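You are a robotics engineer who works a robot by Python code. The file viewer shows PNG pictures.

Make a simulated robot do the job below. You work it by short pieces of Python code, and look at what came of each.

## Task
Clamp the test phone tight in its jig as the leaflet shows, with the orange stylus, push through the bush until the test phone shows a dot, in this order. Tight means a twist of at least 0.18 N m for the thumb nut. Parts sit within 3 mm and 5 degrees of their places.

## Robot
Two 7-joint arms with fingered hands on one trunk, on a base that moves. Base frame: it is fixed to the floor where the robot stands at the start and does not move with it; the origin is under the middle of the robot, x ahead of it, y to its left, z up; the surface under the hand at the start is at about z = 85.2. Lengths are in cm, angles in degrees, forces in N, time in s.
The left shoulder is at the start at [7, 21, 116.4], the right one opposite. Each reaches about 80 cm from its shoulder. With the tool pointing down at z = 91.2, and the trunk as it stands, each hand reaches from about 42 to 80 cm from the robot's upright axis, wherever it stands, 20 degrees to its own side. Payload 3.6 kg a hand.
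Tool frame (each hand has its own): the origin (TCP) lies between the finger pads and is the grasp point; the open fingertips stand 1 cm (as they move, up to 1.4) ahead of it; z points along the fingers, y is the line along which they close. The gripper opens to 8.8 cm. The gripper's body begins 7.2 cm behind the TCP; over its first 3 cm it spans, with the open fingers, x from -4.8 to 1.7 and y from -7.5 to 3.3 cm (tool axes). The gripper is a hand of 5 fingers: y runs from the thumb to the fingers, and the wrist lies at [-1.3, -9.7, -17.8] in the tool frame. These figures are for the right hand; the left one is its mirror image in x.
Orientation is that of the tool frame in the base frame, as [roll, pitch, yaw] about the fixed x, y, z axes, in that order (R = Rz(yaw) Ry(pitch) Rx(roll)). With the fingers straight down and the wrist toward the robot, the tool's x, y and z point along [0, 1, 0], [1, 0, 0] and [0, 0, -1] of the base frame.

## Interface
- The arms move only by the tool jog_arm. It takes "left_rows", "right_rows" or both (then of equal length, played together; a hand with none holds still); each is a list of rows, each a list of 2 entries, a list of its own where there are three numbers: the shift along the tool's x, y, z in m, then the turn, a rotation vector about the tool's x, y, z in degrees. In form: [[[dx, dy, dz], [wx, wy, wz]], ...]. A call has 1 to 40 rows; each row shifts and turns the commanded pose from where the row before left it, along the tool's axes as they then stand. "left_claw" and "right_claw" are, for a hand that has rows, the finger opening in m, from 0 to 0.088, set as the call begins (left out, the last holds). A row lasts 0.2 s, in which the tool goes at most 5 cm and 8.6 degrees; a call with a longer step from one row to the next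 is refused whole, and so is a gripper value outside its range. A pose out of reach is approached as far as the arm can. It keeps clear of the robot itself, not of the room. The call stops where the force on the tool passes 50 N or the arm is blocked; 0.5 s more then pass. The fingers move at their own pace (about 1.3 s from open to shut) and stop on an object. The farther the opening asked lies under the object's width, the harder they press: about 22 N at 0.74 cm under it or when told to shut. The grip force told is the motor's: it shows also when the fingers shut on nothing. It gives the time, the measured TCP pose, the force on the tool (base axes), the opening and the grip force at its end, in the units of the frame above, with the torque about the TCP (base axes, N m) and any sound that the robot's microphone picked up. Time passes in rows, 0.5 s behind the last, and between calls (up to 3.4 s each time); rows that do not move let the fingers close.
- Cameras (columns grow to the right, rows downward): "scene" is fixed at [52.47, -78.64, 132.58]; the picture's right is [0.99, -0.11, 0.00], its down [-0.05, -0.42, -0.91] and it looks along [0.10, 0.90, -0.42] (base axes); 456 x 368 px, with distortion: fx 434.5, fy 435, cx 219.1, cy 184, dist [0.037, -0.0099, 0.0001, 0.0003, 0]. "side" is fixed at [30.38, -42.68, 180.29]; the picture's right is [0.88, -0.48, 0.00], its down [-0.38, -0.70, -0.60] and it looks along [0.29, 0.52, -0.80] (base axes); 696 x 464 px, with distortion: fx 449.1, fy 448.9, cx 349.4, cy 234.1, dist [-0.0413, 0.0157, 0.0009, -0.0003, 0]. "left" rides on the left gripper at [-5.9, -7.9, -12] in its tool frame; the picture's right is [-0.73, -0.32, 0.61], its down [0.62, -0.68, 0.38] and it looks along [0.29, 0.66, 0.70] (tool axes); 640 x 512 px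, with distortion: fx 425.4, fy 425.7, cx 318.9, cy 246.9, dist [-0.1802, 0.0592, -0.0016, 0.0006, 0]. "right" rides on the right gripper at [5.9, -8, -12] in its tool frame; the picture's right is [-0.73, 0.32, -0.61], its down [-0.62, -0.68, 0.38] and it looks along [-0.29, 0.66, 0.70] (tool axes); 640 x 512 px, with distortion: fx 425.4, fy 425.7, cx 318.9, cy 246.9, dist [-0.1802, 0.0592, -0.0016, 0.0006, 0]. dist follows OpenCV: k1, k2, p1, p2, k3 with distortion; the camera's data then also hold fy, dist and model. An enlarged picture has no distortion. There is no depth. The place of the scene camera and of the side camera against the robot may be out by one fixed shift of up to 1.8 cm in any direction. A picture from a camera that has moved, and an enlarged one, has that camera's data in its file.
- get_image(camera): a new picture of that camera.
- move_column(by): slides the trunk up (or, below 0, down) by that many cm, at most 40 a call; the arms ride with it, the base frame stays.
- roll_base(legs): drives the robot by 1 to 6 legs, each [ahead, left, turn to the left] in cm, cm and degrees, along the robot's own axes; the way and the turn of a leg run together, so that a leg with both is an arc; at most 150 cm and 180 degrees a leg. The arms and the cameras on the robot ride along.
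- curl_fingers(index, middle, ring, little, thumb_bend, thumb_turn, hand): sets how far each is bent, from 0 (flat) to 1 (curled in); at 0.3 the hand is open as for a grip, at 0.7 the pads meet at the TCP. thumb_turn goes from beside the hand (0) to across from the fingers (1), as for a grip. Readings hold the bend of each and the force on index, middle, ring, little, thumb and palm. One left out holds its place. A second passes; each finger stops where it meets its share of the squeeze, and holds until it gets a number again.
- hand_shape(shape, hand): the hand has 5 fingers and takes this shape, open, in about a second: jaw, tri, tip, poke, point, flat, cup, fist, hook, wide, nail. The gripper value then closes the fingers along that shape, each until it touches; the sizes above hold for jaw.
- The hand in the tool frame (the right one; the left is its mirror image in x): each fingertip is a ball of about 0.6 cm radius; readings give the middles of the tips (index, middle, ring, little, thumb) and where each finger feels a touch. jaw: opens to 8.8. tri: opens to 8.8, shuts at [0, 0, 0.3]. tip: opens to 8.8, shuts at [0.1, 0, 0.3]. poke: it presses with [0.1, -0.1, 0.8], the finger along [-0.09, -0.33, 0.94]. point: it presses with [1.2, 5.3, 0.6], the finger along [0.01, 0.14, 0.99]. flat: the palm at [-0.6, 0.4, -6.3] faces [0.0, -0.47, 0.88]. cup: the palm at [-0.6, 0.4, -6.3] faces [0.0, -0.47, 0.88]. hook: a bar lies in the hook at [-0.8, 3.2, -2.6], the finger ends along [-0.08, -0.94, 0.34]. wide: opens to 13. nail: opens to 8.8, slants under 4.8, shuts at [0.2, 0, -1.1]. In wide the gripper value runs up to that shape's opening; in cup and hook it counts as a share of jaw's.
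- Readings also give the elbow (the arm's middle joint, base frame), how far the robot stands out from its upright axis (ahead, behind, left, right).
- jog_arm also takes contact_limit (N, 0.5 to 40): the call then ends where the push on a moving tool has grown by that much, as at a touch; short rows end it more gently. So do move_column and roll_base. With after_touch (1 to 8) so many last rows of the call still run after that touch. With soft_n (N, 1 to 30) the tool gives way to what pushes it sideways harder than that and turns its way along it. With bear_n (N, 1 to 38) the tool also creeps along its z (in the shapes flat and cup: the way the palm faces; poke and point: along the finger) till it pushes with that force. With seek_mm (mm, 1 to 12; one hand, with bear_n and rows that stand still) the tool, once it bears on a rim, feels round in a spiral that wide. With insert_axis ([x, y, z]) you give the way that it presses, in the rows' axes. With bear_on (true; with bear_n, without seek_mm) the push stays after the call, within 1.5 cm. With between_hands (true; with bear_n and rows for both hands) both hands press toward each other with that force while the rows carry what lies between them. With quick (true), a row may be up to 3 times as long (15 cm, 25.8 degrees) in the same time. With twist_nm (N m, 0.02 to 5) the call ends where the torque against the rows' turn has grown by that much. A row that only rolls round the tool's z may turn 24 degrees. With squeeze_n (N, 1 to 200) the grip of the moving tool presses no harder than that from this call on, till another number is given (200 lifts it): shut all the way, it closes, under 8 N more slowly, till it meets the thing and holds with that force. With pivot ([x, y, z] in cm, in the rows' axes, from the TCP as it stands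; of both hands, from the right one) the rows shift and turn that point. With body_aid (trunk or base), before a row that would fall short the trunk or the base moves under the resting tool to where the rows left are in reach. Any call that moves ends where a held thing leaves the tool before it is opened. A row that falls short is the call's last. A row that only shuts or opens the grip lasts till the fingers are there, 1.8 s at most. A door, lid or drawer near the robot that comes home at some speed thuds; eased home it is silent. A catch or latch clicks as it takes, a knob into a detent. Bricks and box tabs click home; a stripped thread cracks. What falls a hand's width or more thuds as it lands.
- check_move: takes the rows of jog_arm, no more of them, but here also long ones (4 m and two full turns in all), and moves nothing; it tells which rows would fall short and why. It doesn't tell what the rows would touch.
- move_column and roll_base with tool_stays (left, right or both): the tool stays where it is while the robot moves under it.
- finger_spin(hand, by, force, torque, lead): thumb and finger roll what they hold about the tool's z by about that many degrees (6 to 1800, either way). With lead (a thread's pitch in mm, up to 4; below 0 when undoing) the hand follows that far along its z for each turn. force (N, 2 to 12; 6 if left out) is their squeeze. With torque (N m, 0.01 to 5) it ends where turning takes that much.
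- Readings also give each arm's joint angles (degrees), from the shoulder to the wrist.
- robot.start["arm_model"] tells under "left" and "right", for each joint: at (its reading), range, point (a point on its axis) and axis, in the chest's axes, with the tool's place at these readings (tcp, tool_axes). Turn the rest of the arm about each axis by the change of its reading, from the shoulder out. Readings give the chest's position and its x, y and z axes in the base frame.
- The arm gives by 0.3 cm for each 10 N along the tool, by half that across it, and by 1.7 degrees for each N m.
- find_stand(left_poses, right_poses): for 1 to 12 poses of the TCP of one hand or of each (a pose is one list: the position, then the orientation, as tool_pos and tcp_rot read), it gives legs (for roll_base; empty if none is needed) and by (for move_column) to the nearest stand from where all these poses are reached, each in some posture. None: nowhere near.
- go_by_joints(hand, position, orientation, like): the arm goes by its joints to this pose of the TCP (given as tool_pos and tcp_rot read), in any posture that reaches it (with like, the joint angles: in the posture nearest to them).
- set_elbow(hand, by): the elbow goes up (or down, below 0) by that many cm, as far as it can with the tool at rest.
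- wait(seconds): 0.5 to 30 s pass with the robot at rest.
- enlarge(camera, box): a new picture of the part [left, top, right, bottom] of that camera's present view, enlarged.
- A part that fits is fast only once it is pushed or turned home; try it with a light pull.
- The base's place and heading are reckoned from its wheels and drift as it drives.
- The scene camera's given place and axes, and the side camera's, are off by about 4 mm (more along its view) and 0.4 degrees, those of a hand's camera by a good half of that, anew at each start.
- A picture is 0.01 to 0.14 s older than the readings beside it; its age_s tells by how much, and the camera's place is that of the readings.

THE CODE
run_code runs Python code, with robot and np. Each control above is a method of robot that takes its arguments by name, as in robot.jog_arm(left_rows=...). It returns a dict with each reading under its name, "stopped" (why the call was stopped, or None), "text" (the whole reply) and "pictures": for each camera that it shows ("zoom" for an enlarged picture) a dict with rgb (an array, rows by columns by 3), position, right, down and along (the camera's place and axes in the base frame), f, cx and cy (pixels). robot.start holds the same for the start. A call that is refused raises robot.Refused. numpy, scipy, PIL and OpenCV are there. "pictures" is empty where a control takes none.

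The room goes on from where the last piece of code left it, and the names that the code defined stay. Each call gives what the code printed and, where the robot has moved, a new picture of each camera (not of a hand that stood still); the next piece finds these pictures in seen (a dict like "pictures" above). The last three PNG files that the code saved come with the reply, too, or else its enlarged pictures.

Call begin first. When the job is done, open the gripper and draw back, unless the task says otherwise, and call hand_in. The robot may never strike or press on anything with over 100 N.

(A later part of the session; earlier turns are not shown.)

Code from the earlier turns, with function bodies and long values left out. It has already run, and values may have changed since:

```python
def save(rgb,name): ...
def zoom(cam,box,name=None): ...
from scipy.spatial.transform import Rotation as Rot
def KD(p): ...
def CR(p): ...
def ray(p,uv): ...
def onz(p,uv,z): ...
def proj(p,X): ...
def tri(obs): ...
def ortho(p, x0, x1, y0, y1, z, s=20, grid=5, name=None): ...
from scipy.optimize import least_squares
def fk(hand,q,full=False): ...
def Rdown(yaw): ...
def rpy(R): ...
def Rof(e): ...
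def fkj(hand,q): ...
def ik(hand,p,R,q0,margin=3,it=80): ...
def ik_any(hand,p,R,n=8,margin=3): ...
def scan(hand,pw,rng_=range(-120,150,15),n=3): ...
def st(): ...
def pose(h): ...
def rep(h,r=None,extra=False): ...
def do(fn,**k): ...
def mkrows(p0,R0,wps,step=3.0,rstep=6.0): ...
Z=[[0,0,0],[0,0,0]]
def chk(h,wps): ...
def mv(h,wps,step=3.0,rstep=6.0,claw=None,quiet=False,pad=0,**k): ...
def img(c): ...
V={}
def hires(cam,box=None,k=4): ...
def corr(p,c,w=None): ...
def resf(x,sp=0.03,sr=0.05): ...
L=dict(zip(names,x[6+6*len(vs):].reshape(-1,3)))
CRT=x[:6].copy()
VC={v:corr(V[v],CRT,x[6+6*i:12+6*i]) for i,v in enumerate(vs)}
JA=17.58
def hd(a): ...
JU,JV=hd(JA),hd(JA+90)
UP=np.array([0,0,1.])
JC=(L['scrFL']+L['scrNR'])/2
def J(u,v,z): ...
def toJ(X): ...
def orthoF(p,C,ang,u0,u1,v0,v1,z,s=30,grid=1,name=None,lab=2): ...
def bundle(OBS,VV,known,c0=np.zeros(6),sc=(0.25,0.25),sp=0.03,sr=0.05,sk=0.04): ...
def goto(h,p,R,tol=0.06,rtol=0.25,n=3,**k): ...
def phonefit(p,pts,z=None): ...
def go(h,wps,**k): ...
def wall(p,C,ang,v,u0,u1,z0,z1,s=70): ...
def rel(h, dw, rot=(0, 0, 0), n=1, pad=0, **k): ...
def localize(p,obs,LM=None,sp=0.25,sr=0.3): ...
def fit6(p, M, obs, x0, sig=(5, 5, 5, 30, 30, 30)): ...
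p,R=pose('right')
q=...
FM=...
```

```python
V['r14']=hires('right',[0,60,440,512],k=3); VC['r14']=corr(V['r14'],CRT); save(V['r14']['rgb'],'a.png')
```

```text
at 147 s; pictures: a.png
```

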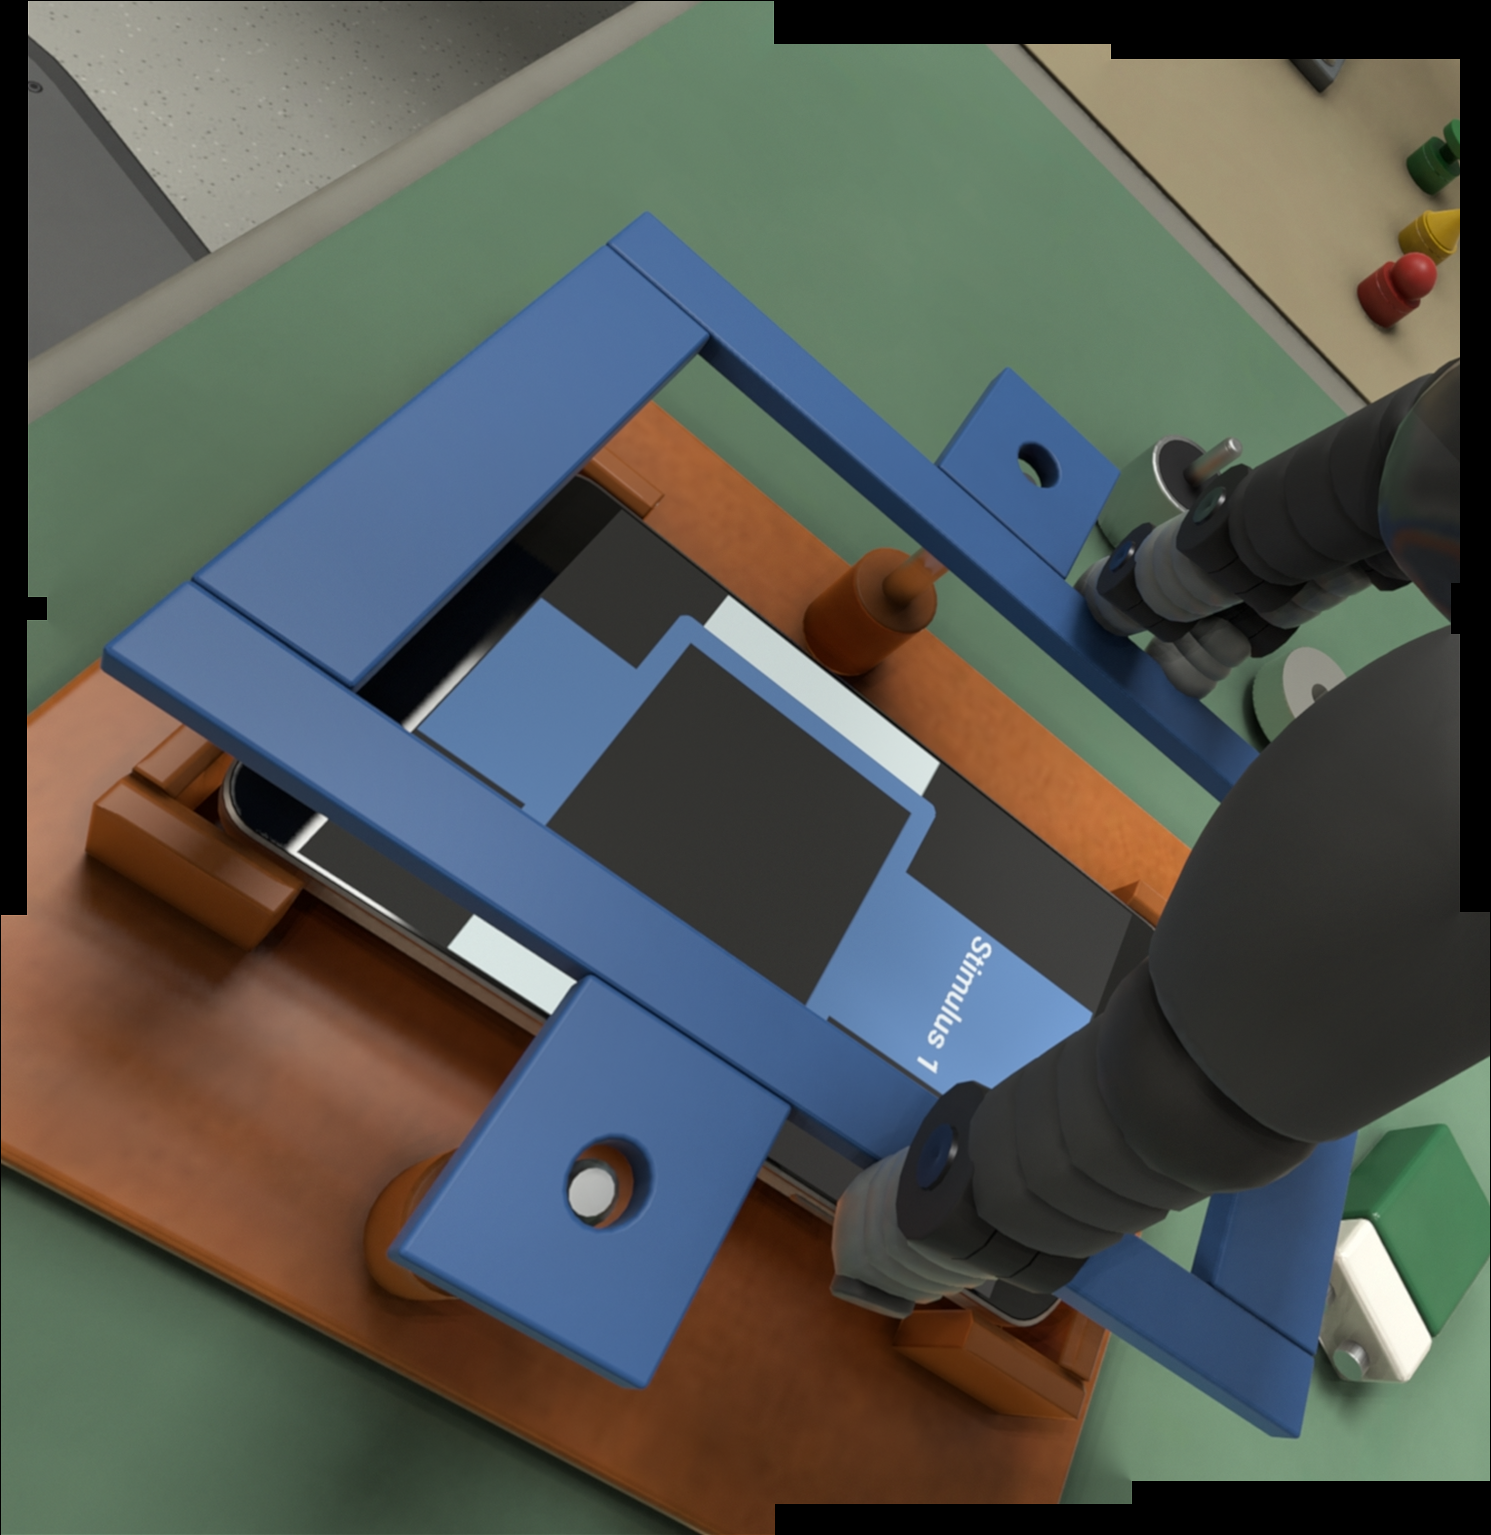

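```python
q=localize(VC['r14'],dict(p_bBL=(541,598),p_sqTL=(911,813),p_sqBL=(691,644),p_wBL=(728,595),p_wBR=(447,947),p_wTL=(940,764),p_bTL=(1092,1014),bossL=(902,587),studR=(592,1190)))
x=fit6(q,FM,dict(hL=(1039,465),hR=(609,1182),NL=(647,212),NR=(103,651),FR=(1298,1435),tLN=(1008,367),tRN=(392,1250),tRF=(646,1385),iNL=(708,336),iNR=(355,684)),[-1.3,0,92,0,0,0])
Rr=Rot.from_rotvec(np.radians(x[3:]))
print('hole bottoms',x[:3]+Rr.apply([[0,5.4,-0.45],[0,-5.4,-0.45]]))
```

```text
cam shift (jig axes) [ 0.15 -0.14 -0.05] rot [0.21 0.07 0.23] px [-0.07 -0.36  0.3  -2.01  1.18 -1.18  0.51  1.24  1.02 -0.85  0.68 -0.68 -0.2  -1.04 -2.67  2.2  -0.74  1.91]
pose u,v,z [-1.37  0.07 92.1 ] turn u,v,z [-0.17  0.2   0.33] px [-0.92  0.26 -0.64 -1.25  0.43  0.48  2.24 -2.59  0.2   1.45 -0.67 -1.19  4.78 -1.07 -1.45  1.23  1.69 -1.32 -6.44  4.08]
hole bottoms [[-1.4   5.47 91.64]
 [-1.34 -5.33 91.67]]
at 147 s; pictures: none, as the robot has not moved
```

```python
rel('right',0.06*JU-0.08*JV+0.05*UP,n=1,pad=1)
rel('right',-0.9*UP,n=8,contact_limit=2.5)
zoom('scene',[190,190,290,270],'b.png'); zoom('right',[90,130,370,490],'a.png');
```

```text
right t 147.5 stop None pos [65.26, -6.63, 92.23] rot [180.0, 0.0, -162.1] F [0.8, -0.3, 0.3] M [-0.01, 0.02, -0.05] open 7.87 gf 12.0 ff [3.9, 6.1, 0.0, 0.0, 10.2, 0.1]
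   | right joints allow a turn about the tool's z of: [50.0, -30.0]
right t 149.5 stop None pos [65.33, -6.67, 91.3] rot [180.0, 0.0, -162.1] F [0.5, 0.1, 1.1] M [0.04, 0.02, 0.0] open 7.87 gf 12.6 ff [4.9, 5.8, 0.0, 0.0, 10.2, 0.0]
   | right joints allow a turn about the tool's z of: [50.0, -30.0]
at 150 s; pictures: scene, right, side, b.png, a.png
```

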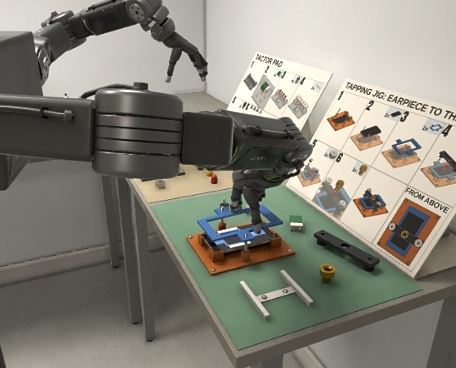

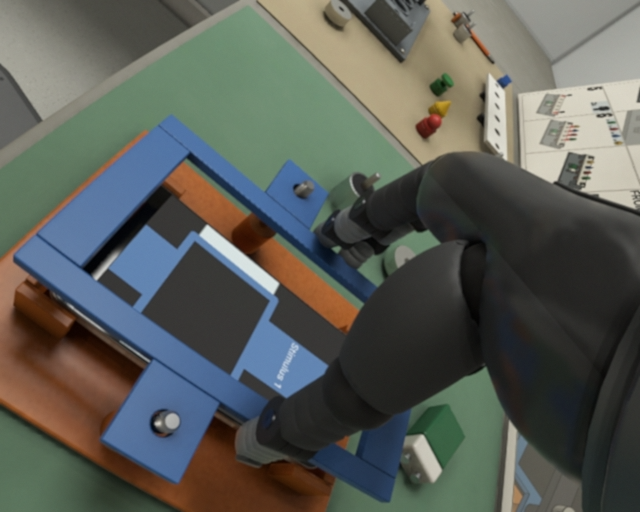

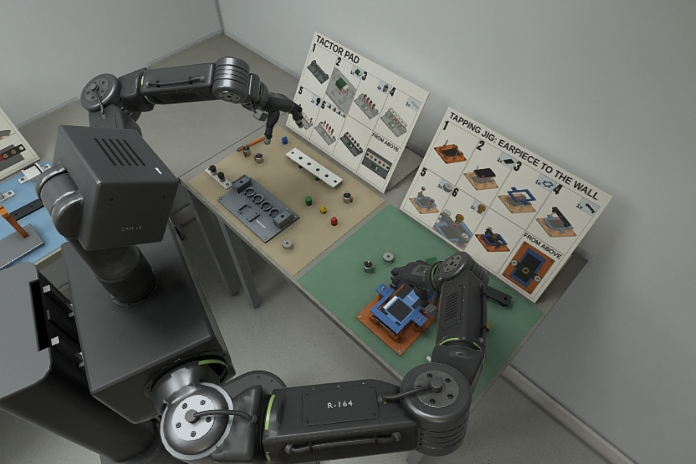

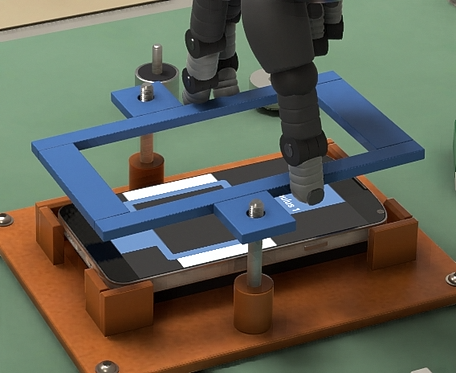

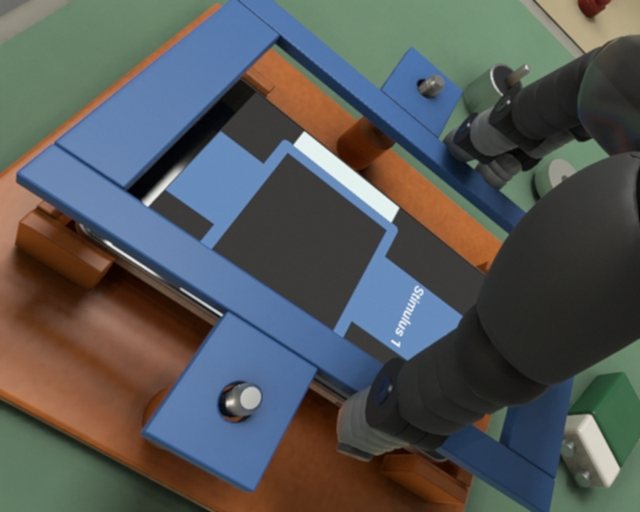

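```python
rel('right',-2.2*UP,n=11,contact_limit=2.5)
if not st()['stopped']: rel('right',-1.2*UP,n=10,contact_limit=2.5)
rep('right',extra=True)
zoom('scene',[190,200,290,280],'b.png'); zoom('right',[0,100,420,512],'a.png');
```

```text
right t 152.1 stop None pos [65.31, -6.69, 89.09] rot [180.0, 0.0, -162.1] F [1.1, -0.4, 0.0] M [-0.01, 0.05, -0.03] open 7.87 gf 12.1 ff [4.6, 6.0, 0.0, 0.0, 10.3, 0.0]
   | right joints allow a turn about the tool's z of: [50.0, -30.0]
right t 154.3 stop stopped in row 8 (right hand): the force on the tool changed by as much as was asked; the commanded pose now lies on the row's line, as far along as the tool got pos [65.28, -6.49, 88.62] rot [179.9, 0.0, -162.1] F [0.2, 0.4, 1.5] M [0.05, 0.07, -0.04] open 7.87 gf 11.9 ff [5.0, 5.9, 0.0, 0.0, 10.4, 0.0]
   | right joints allow a turn about the tool's z of: [50.0, -30.0]
   | stopped in row 8 (right hand): the force on the tool changed by as much as was asked; the commanded pose now lies on the row's line, as far along as the tool got
right t 154.3 stop stopped in row 8 (right hand): the force on the tool changed by as much as was asked; the commanded pose now lies on the row's line, as far along as the tool got pos [65.28, -6.49, 88.62] rot [179.9, 0.0, -162.1] F [0.2, 0.4, 1.5] M [0.05, 0.07, -0.04] open 7.87 gf 11.9 ff [5.0, 5.9, 0.0, 0.0, 10.4, 0.0]
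   | right joints allow a turn about the tool's z of: [50.0, -30.0]
   | stopped in row 8 (right hand): the force on the tool changed by as much as was asked; the commanded pose now lies on the row's line, as far along as the tool got
   q [90.9, 29.4, -110.6, 76.8, 134.5, -57.3, -79.1] elbow [48.1, -33.57, 115.62] tips [[0.69, 4.31, 0.44], [-0.75, 4.28, 0.42], [-2.11, -0.41, -5.61], [-3.1, -0.38, -5.9], [-0.02, -4.53, 0.19]]
at 154 s; pictures: scene, right, side, b.png, a.png
```

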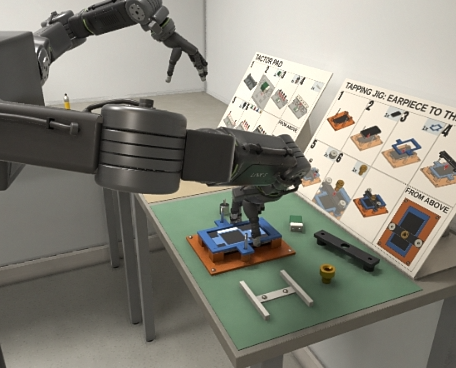

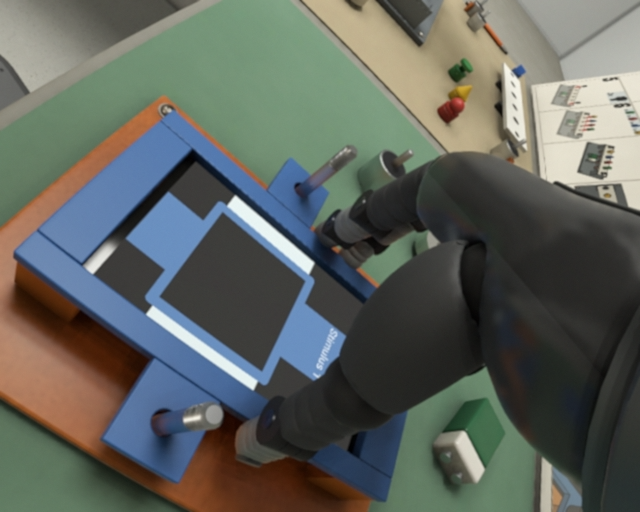

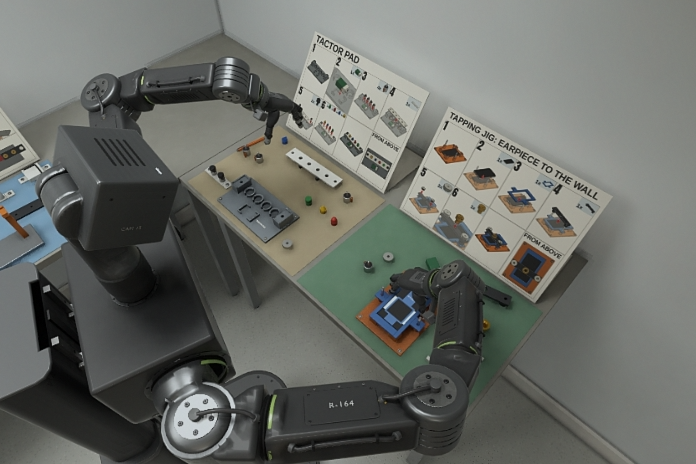

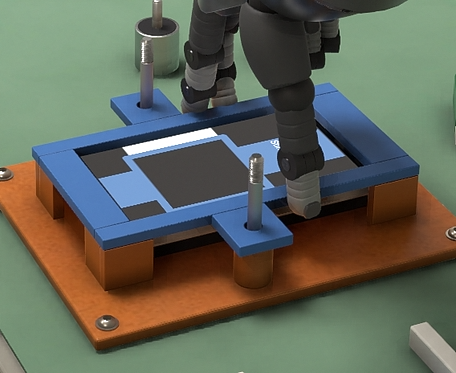

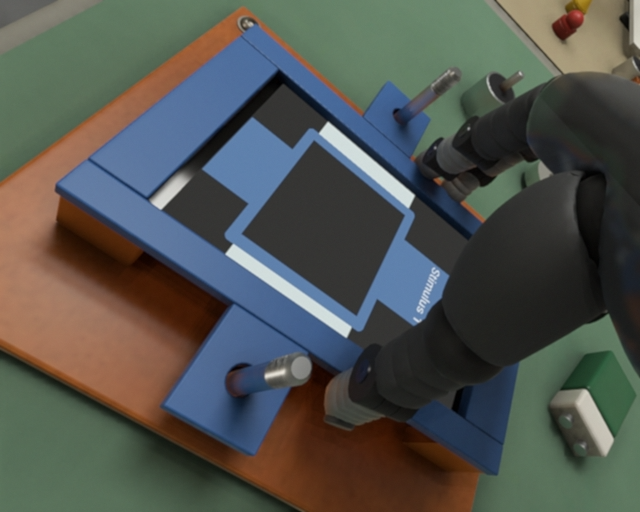

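```python
r=do('jog_arm',right_rows=[Z],right_claw=0.088); rep('right',extra=True)
rel('right',7*UP,n=10,contact_limit=4)
go('right',[([66,-10,100],Rdown(JA+90)),([70,-14,100],Rdown(31))])
r=do('hand_shape',shape='jaw',hand='right')
r=do('jog_arm',right_rows=[Z],right_claw=0.045)
BC=L['barC'].copy(); BA=31.4
go('right',[([BC[0],BC[1],96],Rdown(BA))])
chk('right',[([BC[0],BC[1],87],Rdown(BA))])
goto('right',[BC[0],BC[1],90.3],Rdown(BA),step=1); rep('right',extra=True)
V['r15']=hires('right',[0,60,440,512],k=3); VC['r15']=corr(V['r15'],CRT)
save(np.vstack([orthoF(VC[v],BC,BA,-3,3,-8,8,87.53,s=55) for v in ('r3','r5','r15')]),'a.png')
zoom('scene',[295,190,400,290],'b.png');
```

```text
right t 157.0 stop None pos [65.28, -6.5, 88.59] rot [-179.8, 0.0, -162.1] F [0.4, 0.3, -0.4] M [0.01, 0.01, -0.03] open 8.74 gf 0.1 ff [0.1, 0.1, 0.0, 0.0, 0.0, 0.0]
   | right joints allow a turn about the tool's z of: [50.0, -30.0]
   q [91.0, 29.4, -110.8, 76.9, 134.4, -57.2, -79.0] elbow [48.12, -33.26, 115.84] tips [[0.67, 4.82, 0.2], [-0.64, 4.98, 0.28], [-2.12, -0.56, -4.89], [-3.08, -0.65, -5.32], [-0.05, -5.09, 0.11]]
right t 160.3 stop None pos [65.15, -6.53, 95.4] rot [179.9, 0.0, -162.2] F [0.0, -0.2, -1.2] M [0.01, -0.03, 0.02] open 8.75 gf 0.2 ff [0.1, 0.0, 0.0, 0.1, 0.0, 0.1]
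   | right joints allow a turn about the tool's z of: [50.0, -30.0]
right t 163.7 stop None pos [70.24, -14.17, 100.23] rot [-179.9, -0.1, 121.3] F [0.7, -0.4, 0.0] M [0.03, -0.01, 0.03] open 8.75 gf 0.1 ff [0.0, 0.1, 0.1, 0.0, 0.0, 0.0]
   | right joints allow a turn about the tool's z of: [110.0, -80.0]
   err [ 0.24 -0.17  0.23] [0.03 0.14 0.3 ]
right t 167.8 stop None pos [83.2, -11.79, 95.95] rot [-179.8, -0.1, 121.3] F [0.7, -0.9, -0.8] M [-0.02, -0.03, -0.03] open 4.48 gf 0.0 ff [0.0, 0.0, 0.1, 0.0, 0.1, 0.0]
   | right joints allow a turn about the tool's z of: [90.0, -30.0]
   err [-0.18  0.19 -0.05] [-0.02  0.22 -0.1 ]
every row is in reach
right fingertips at the last pose, as now bent (base frame): [[85.6, -10.3, 86.6], [86.4, -11.4, 86.7], [87.1, -12.6, 87.0], [88.0, -13.6, 88.0], [81.0, -13.7, 86.7]]
right t 172.1 stop None pos [83.36, -11.99, 90.25] rot [-179.8, -0.2, 121.7] F [-0.5, 0.8, -0.5] M [-0.01, 0.0, 0.02] open 4.48 gf 0.1 ff [0.0, 0.0, 0.0, 0.0, 0.1, 0.1]
   | right joints allow a turn about the tool's z of: [90.0, -20.0]
   err [-0.02 -0.01 -0.05] [0.07 0.28 0.3 ]
right t 172.1 stop None pos [83.36, -11.99, 90.25] rot [-179.8, -0.2, 121.7] F [-0.5, 0.8, -0.5] M [-0.01, 0.0, 0.02] open 4.48 gf 0.1 ff [0.0, 0.0, 0.0, 0.0, 0.1, 0.1]
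   | right joints allow a turn about the tool's z of: [90.0, -20.0]
   q [89.1, 21.7, -108.8, 52.1, 104.2, -37.5, -4.1] elbow [49.63, -29.69, 115.54] tips [[0.53, 2.8, 0.45], [-1.01, 2.9, 0.31], [-2.28, 2.89, -0.04], [-3.6, 3.17, -1.0], [-0.05, -2.92, 0.29]]
at 172 s; pictures: scene, right, side, a.png, b.png
```

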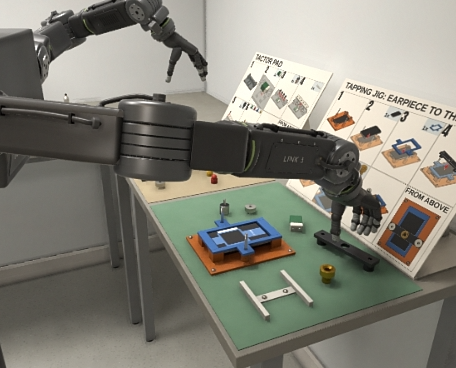

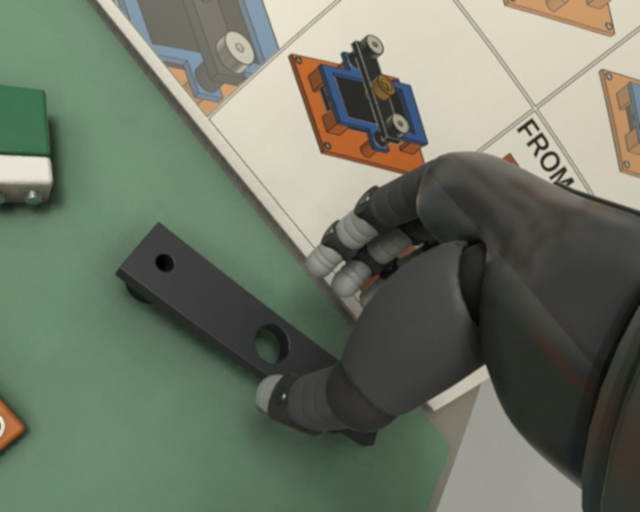

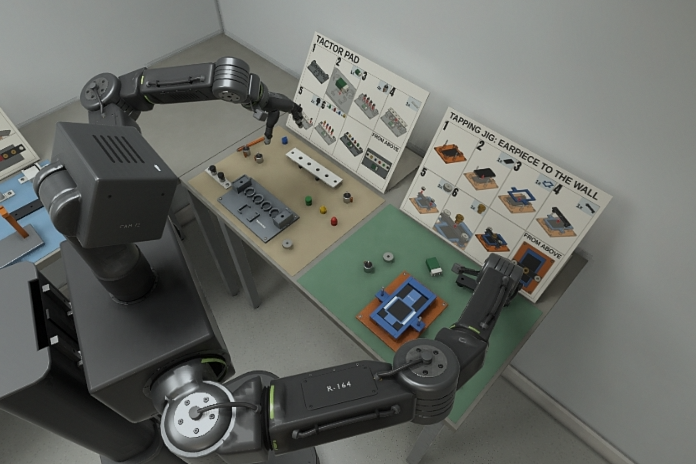

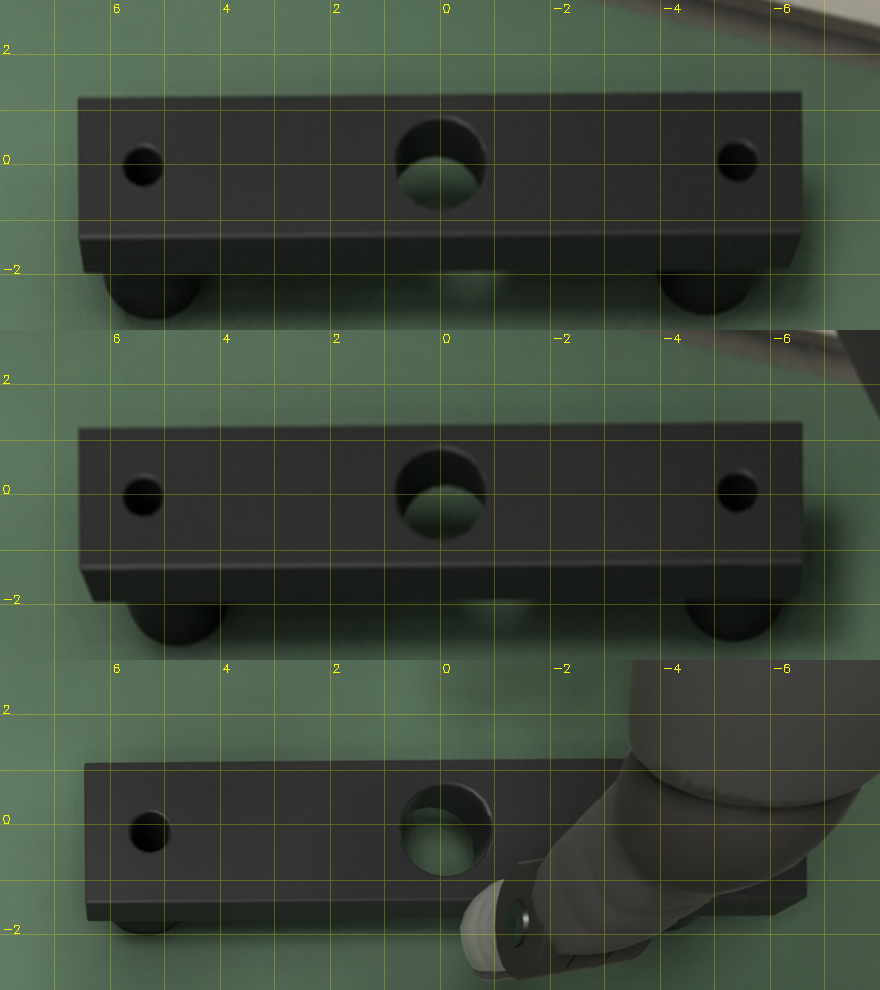

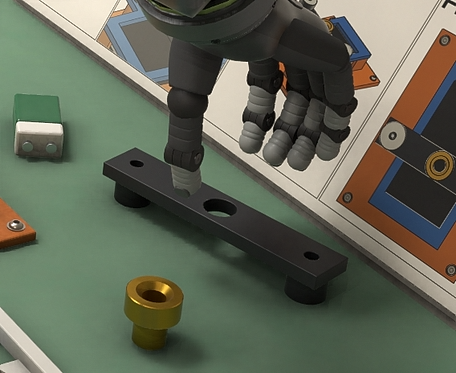

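```python
BA2=31.85; g=BC-0.09*hd(BA)-0.05*hd(BA+90)
goto('right',[g[0],g[1],87.3],Rdown(BA2),step=0.4,contact_limit=3,n=1)
r=do('jog_arm',right_rows=[Z],right_claw=0.012,squeeze_n=14); rep('right',extra=True)
r=do('jog_arm',right_rows=[Z]*3); print(r.get('right_touch')); GP=pose('right')[0]
rel('right',1.5*UP,n=5,pad=3); rep('right',extra=True); print(st().get('right_touch'))
zoom('scene',[295,200,400,290],'b.png');
```

```text
right t 174.9 stop None pos [83.21, -12.04, 87.47] rot [-180.0, 0.0, 122.2] F [-0.4, 0.2, -0.2] M [-0.01, 0.02, 0.01] open 4.48 gf 0.0 ff [0.1, 0.0, 0.0, 0.1, 0.1, 0.0]
   | right joints allow a turn about the tool's z of: [0.0, -20.0]
   err [-0.12  0.03  0.17] [-0.    0.    0.35]
right t 176.4 stop None pos [83.22, -12.04, 87.46] rot [-180.0, 0.0, 122.2] F [0.0, -0.4, -0.1] M [-0.01, 0.0, -0.02] open 1.97 gf 13.4 ff [7.5, 3.4, 1.7, 0.0, 12.7, 0.1]
   | right joints allow a turn about the tool's z of: [0.0, -20.0]
   q [85.5, 20.8, -107.8, 49.8, 103.4, -35.4, -6.2] elbow [49.38, -29.11, 113.53] tips [[0.36, 1.64, 0.4], [-0.89, 1.62, 0.28], [-2.33, 1.45, -0.03], [-3.49, 1.19, -0.99], [0.09, -1.73, 0.22]]
[[0.55, 1.28, 0.51], [-0.77, 1.17, 0.33], [-2.26, 1.1, 0.04], None, [0.07, -1.43, 0.24]]
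right t 178.8 stop None pos [83.27, -12.09, 88.98] rot [-180.0, 0.0, 122.2] F [-0.4, -0.1, -0.3] M [0.0, 0.02, 0.03] open 1.99 gf 13.9 ff [7.4, 3.9, 2.2, 0.0, 13.6, 0.0]
   | right joints allow a turn about the tool's z of: [90.0, -20.0]
right t 178.8 stop None pos [83.27, -12.09, 88.98] rot [-180.0, 0.0, 122.2] F [-0.4, -0.1, -0.3] M [0.0, 0.02, 0.03] open 1.99 gf 13.9 ff [7.4, 3.9, 2.2, 0.0, 13.6, 0.0]
   | right joints allow a turn about the tool's z of: [90.0, -20.0]
   q [87.2, 21.6, -107.6, 51.6, 102.8, -36.7, -4.9] elbow [49.36, -29.5, 114.3] tips [[0.53, 1.68, 0.34], [-0.89, 1.62, 0.28], [-2.33, 1.45, -0.03], [-3.49, 1.19, -0.99], [0.0, -1.85, 0.19]]
[[0.51, 1.33, 0.25], [-0.93, 1.22, 0.28], [-2.31, 1.08, 0.01], None, [0.03, -1.38, 0.21]]
at 179 s; pictures: scene, right, side, b.png
```

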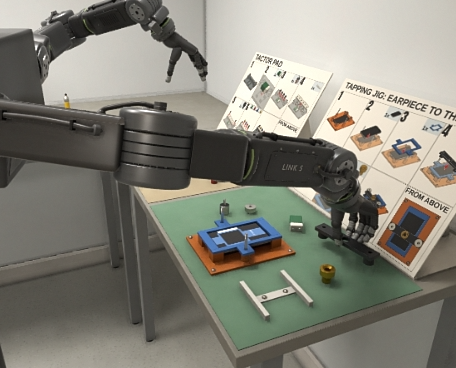

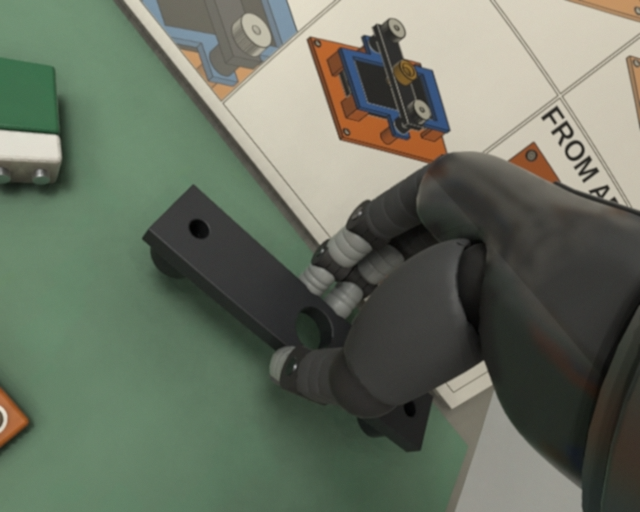

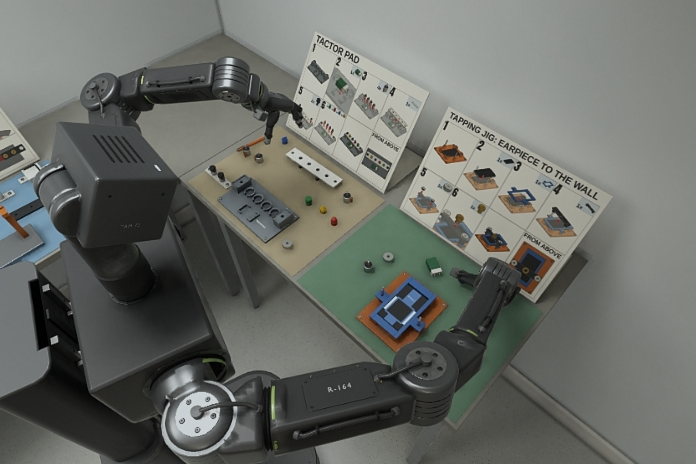

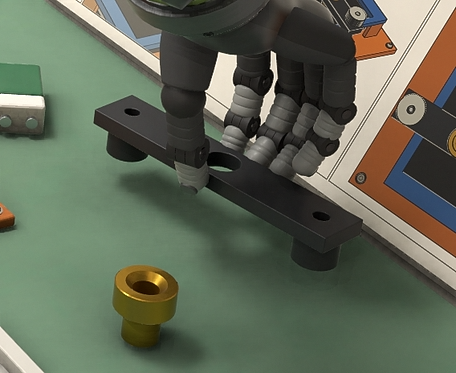

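```python
p,R=pose('right')
go('right',[([p[0]-1,p[1],96.5],R),(J(-1.2,0,96.5),Rdown(JA+4))],step=1.5)
rel('right',(94.7-pose('right')[0][2])*UP,n=5,contact_limit=3); rep('right',extra=True)
V['r16']=hires('right',[60,100,480,512],k=3); VC['r16']=corr(V['r16'],CRT); save(V['r16']['rgb'],'a.png')
zoom('scene',[190,180,290,270],'b.png');
```

```text
right t 183.4 stop None pos [62.62, -7.28, 96.49] rot [179.9, 0.1, 111.5] F [-0.3, 0.1, -0.2] M [-0.01, 0.03, 0.03] open 1.91 gf 14.1 ff [7.5, 3.8, 1.9, 0.0, 13.4, 0.0]
   | right joints allow a turn about the tool's z of: [120.0, -30.0]
   err [-0.12  0.11 -0.01] [-0.06 -0.13 -0.08]
right t 184.9 stop None pos [62.63, -7.24, 94.67] rot [-180.0, 0.1, 111.5] F [-0.6, 0.3, 0.1] M [-0.01, 0.03, 0.02] open 1.91 gf 14.2 ff [7.5, 3.9, 1.9, 0.0, 13.3, 0.0]
   | right joints allow a turn about the tool's z of: [120.0, -30.0]
right t 184.9 stop None pos [62.63, -7.24, 94.67] rot [-180.0, 0.1, 111.5] F [-0.6, 0.3, 0.1] M [-0.01, 0.03, 0.02] open 1.91 gf 14.2 ff [7.5, 3.9, 1.9, 0.0, 13.3, 0.0]
   | right joints allow a turn about the tool's z of: [120.0, -30.0]
   q [109.4, 37.0, -121.2, 119.1, 54.8, -50.6, 77.4] elbow [45.09, -37.24, 124.33] tips [[0.53, 1.68, 0.34], [-0.89, 1.62, 0.28], [-2.33, 1.45, -0.03], [-3.49, 1.19, -0.99], [0.0, -1.85, 0.19]]
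at 185 s; pictures: scene, right, side, a.png, b.png
```

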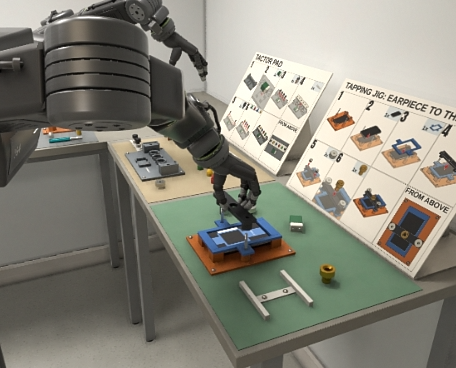

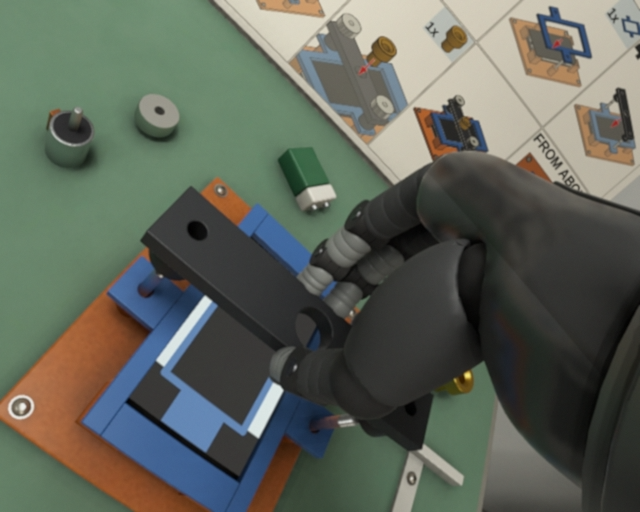

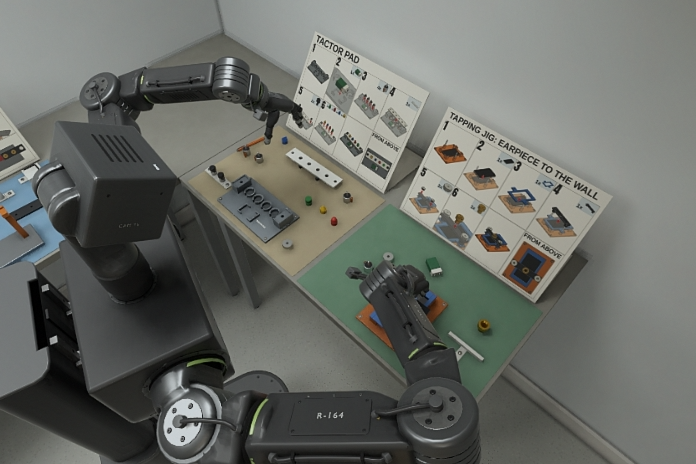

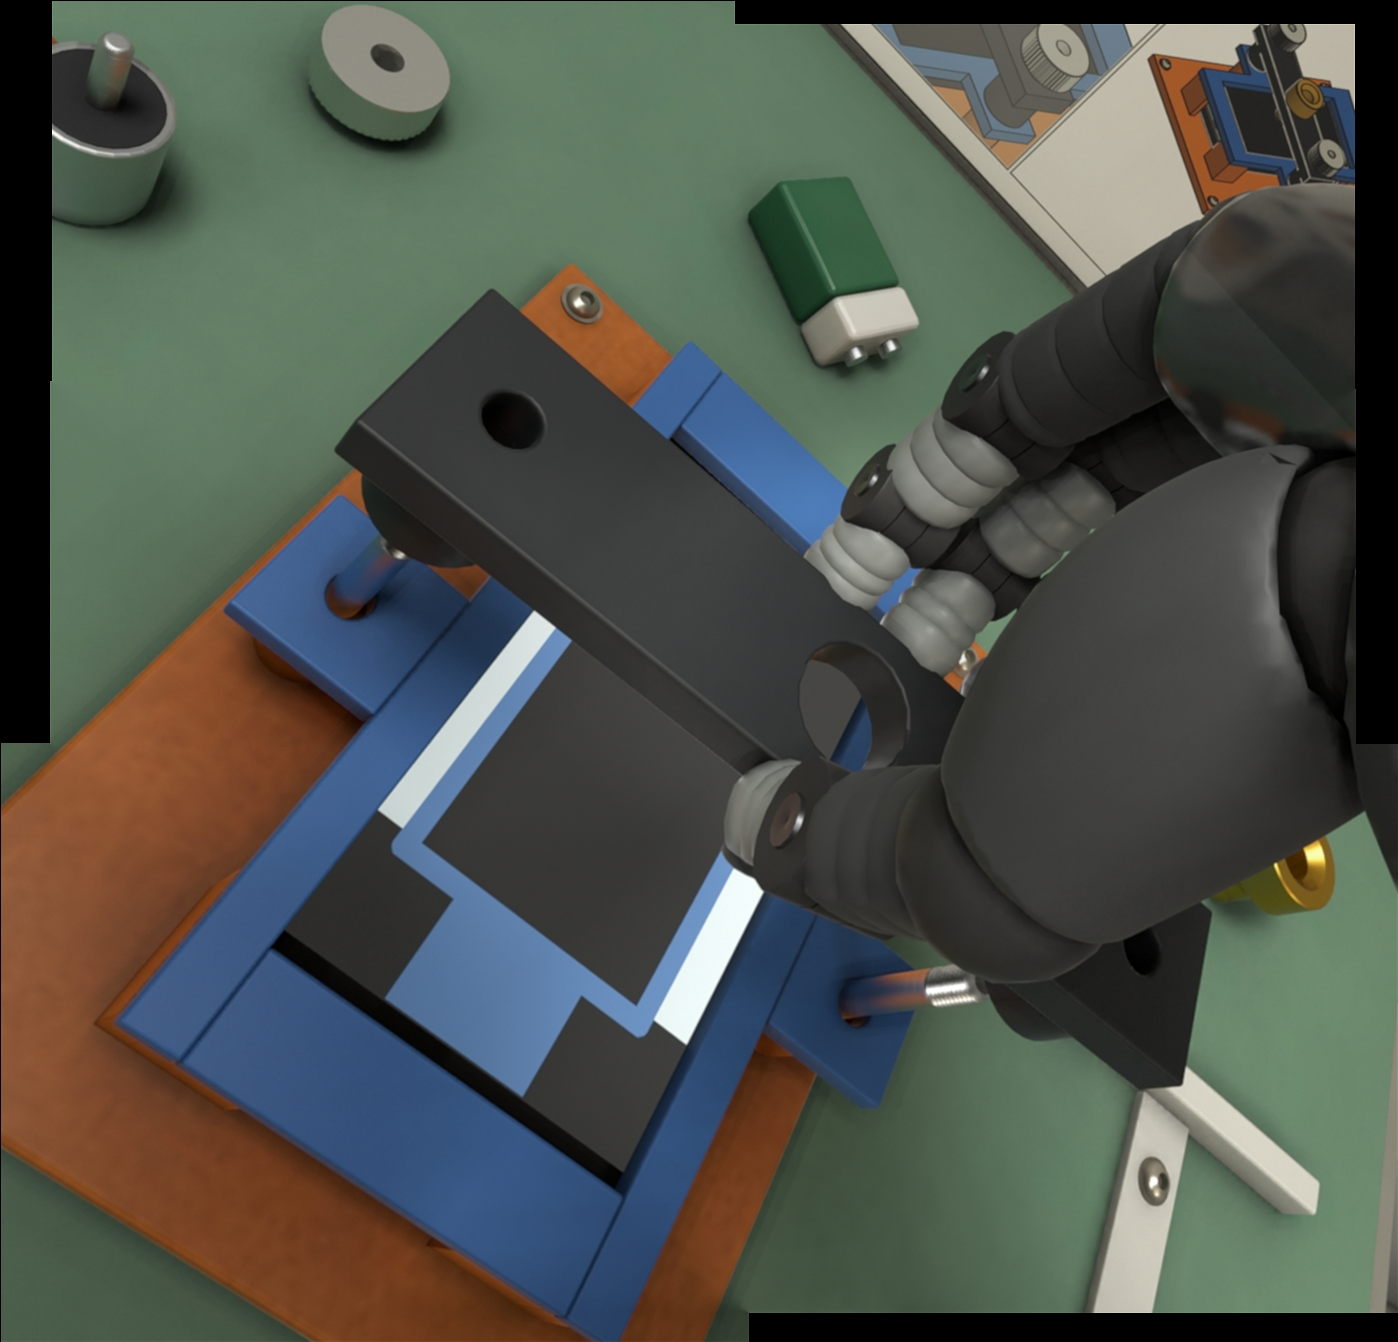

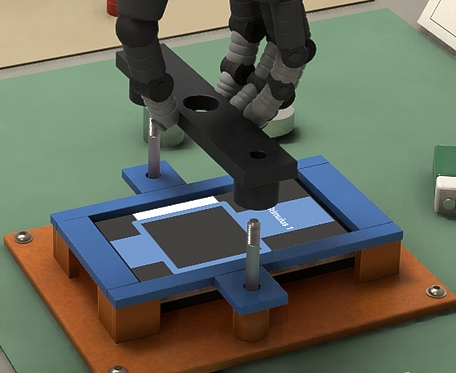

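```python
q=localize(VC['r16'],dict(p_bBL=(386,997),p_bBR=(523,1096),p_sqBL=(423,843),scrFL=(581,303),nut1=(387,58),standF=(1154,1181)))
L['p_sqBR']=L['p_sqBR']
q=localize(VC['r16'],dict(p_bBL=(386,997),p_bBR=(523,1096),p_sqBL=(423,843),p_sqBR=(636,1005),scrFL=(581,303),nut1=(387,58),standF=(1154,1181)))
BM={'FL':(1.275,6.58,0),'NL':(-1.275,6.58,0),'FR':(1.275,-6.58,0),'NR':(-1.275,-6.58,0),'hL':(0,5.4,0),'hR':(0,-5.4,0),'hC':(0,0,0),'NLb':(-1.275,6.58,-0.8),'NRb':(-1.275,-6.58,-0.8)}
obB=dict(FL=(492,289),NL=(359,420),NLb=(335,451),hL=(513,419),hR=(1142,951),FR=(1211,911),NR=(1182,1085),NRb=(1141,1089),hC=(854,707))
x=fit6(q,BM,obB,[-1.3,0,94.7,0,0,0])
print('foot bottoms',x[:3]+Rot.from_rotvec(np.radians(x[3:])).apply([[0,5.4,-2.25],[0,-5.4,-2.25]]))
V['s1']=hires('scene',[175,180,320,320],k=6); save(V['s1']['rgb'],'a.png')
```

```text
cam shift (jig axes) [-0.08 -0.09 -0.04] rot [-0.11 -0.16 -0.11] px [-0.2   1.76 -0.24  0.04 -1.15 -1.78  1.66  1.14  0.25  0.01  0.41 -1.22]
cam shift (jig axes) [-0.08 -0.08 -0.06] rot [-0.11 -0.18 -0.12] px [ 0.05  2.    0.06  0.3  -0.93 -1.62 -1.06 -0.74  1.72  1.14  0.27 -0.07  0.62 -1.09]
pose u,v,z [-1.34  0.13 94.78] turn u,v,z [-0.9   2.05  1.23] px [ 0.82  0.21 -0.53 -0.83 -0.85  0.88  0.43  0.94 -0.12 -3.99  0.67  1.69  2.08  0.55 -3.32  1.23  0.89 -0.69]
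foot bottoms [[-1.54  5.49 92.45]
 [-1.31 -5.31 92.61]]
at 185 s; pictures: a.png
```

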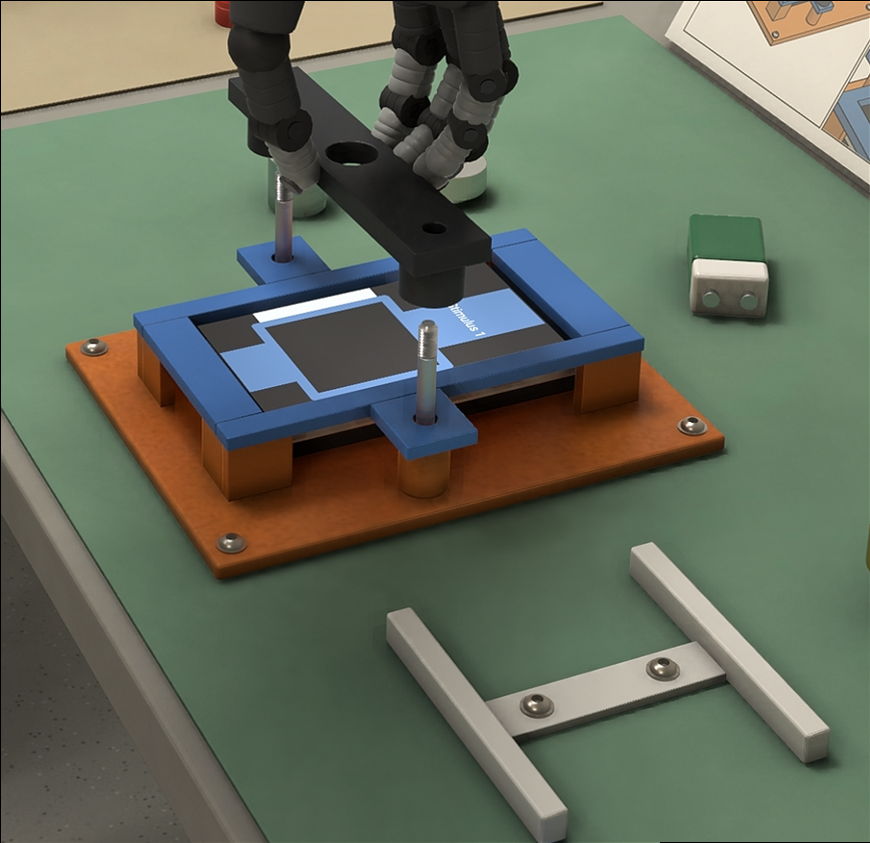

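```python
obS=dict(scrNL=(94,348),scrNR=(231,544),scrFR=(692,426),studR=(428,323),standF=(663,669),standN=(537,706),p_sqBL=(263,329),p_sqBR=(316,396),p_sqTL=(378,301),p_bBL=(221,352),p_bBR=(247,394),p_wBL=(253,315),p_wTL=(372,289))
qs=localize(V['s1'],obS,sp=1.5,sr=0.5)
def scn(p):
    d=dict(p)
    for k in ('position','right','down','along'): d[k]=qs[k]
    return d
def fit6m(views,M,x0,sig=(5,5,5,30,30,30)):
    B=np.array([JU,JV,UP])
    def f(x):
        out=[]
        for p,obs,s in views:
            ns=list(obs); m=np.array([M[n] for n in ns],float)
            out.append(((proj(p,JC+(x[:3]+Rot.from_rotvec(np.radians(x[3:])).apply(m))@B)-np.array([obs[n] for n in ns]))/s).ravel())
        return np.concatenate(out+[(x-x0)/np.array(sig)])
    s=least_squares(f,np.array(x0,float)); print('pose u,v,z',s.x[:3],'turn u,v,z',s.x[3:],'res',s.fun[:-6]); return s.x
x=fit6m([(q,obB,2.0),(qs,dict(hR=(434,228),hC=(352,153),NR=(413,251),FR=(491,236),NRb=(413,277),NL=(228,78)),1.0)],BM,[-1.3,0,94.7,0,0,0])
print('foot bottoms',x[:3]+Rot.from_rotvec(np.radians(x[3:])).apply([[0,5.4,-2.25],[0,-5.4,-2.25]]))
```

```text
cam shift (jig axes) [-0.18 -0.71  0.06] rot [ 0.31 -0.01  0.48] px [-0.28  0.82  0.68 -0.72  0.44  0.2  -0.14  0.58 -0.42  0.25 -0.36  0.77  1.2  -0.23  1.44 -2.3   2.08  1.02 -1.67  3.06  2.73 -0.41 -1.63 -1.28 -4.23 -1.89]
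pose u,v,z [-1.35  0.13 94.83] turn u,v,z [-0.79  2.27  1.5 ] res [ 0.26 -0.62 -0.16 -0.72 -0.53  0.27  0.49  0.    1.11 -2.99  1.15 -0.34  2.53 -0.8  -0.29 -0.34  1.5  -0.85 -1.7   0.18 -1.55  0.96 -0.09  2.17 -1.5   2.05
 -1.53  0.48 -0.75  1.45]
foot bottoms [[-1.58  5.5  92.51]
 [-1.29 -5.3  92.65]]
at 185 s; pictures: none, as the robot has not moved
```

```python
rel('right',0.03*JU-0.12*JV-0.55*UP,rot=0.8*JU-2.2*JV-1.35*UP,n=4,pad=1,contact_limit=2.5)
V['r17']=hires('right',[60,100,480,512],k=3); VC['r17']=corr(V['r17'],CRT); save(V['r17']['rgb'],'a.png')
V['s2']=hires('scene',[175,180,320,320],k=6); save(V['s2']['rgb'],'b.png')
```

```text
right t 186.1 stop None pos [62.73, -7.24, 94.1] rot [178.1, -0.7, 110.1] F [-0.6, 0.0, -0.9] M [0.02, 0.01, 0.0] open 1.95 gf 14.0 ff [7.8, 3.7, 1.2, 0.1, 12.8, 0.2]
   | right joints allow a turn about the tool's z of: [130.0, -30.0]
at 186 s; pictures: scene, right, side, a.png, b.png
```

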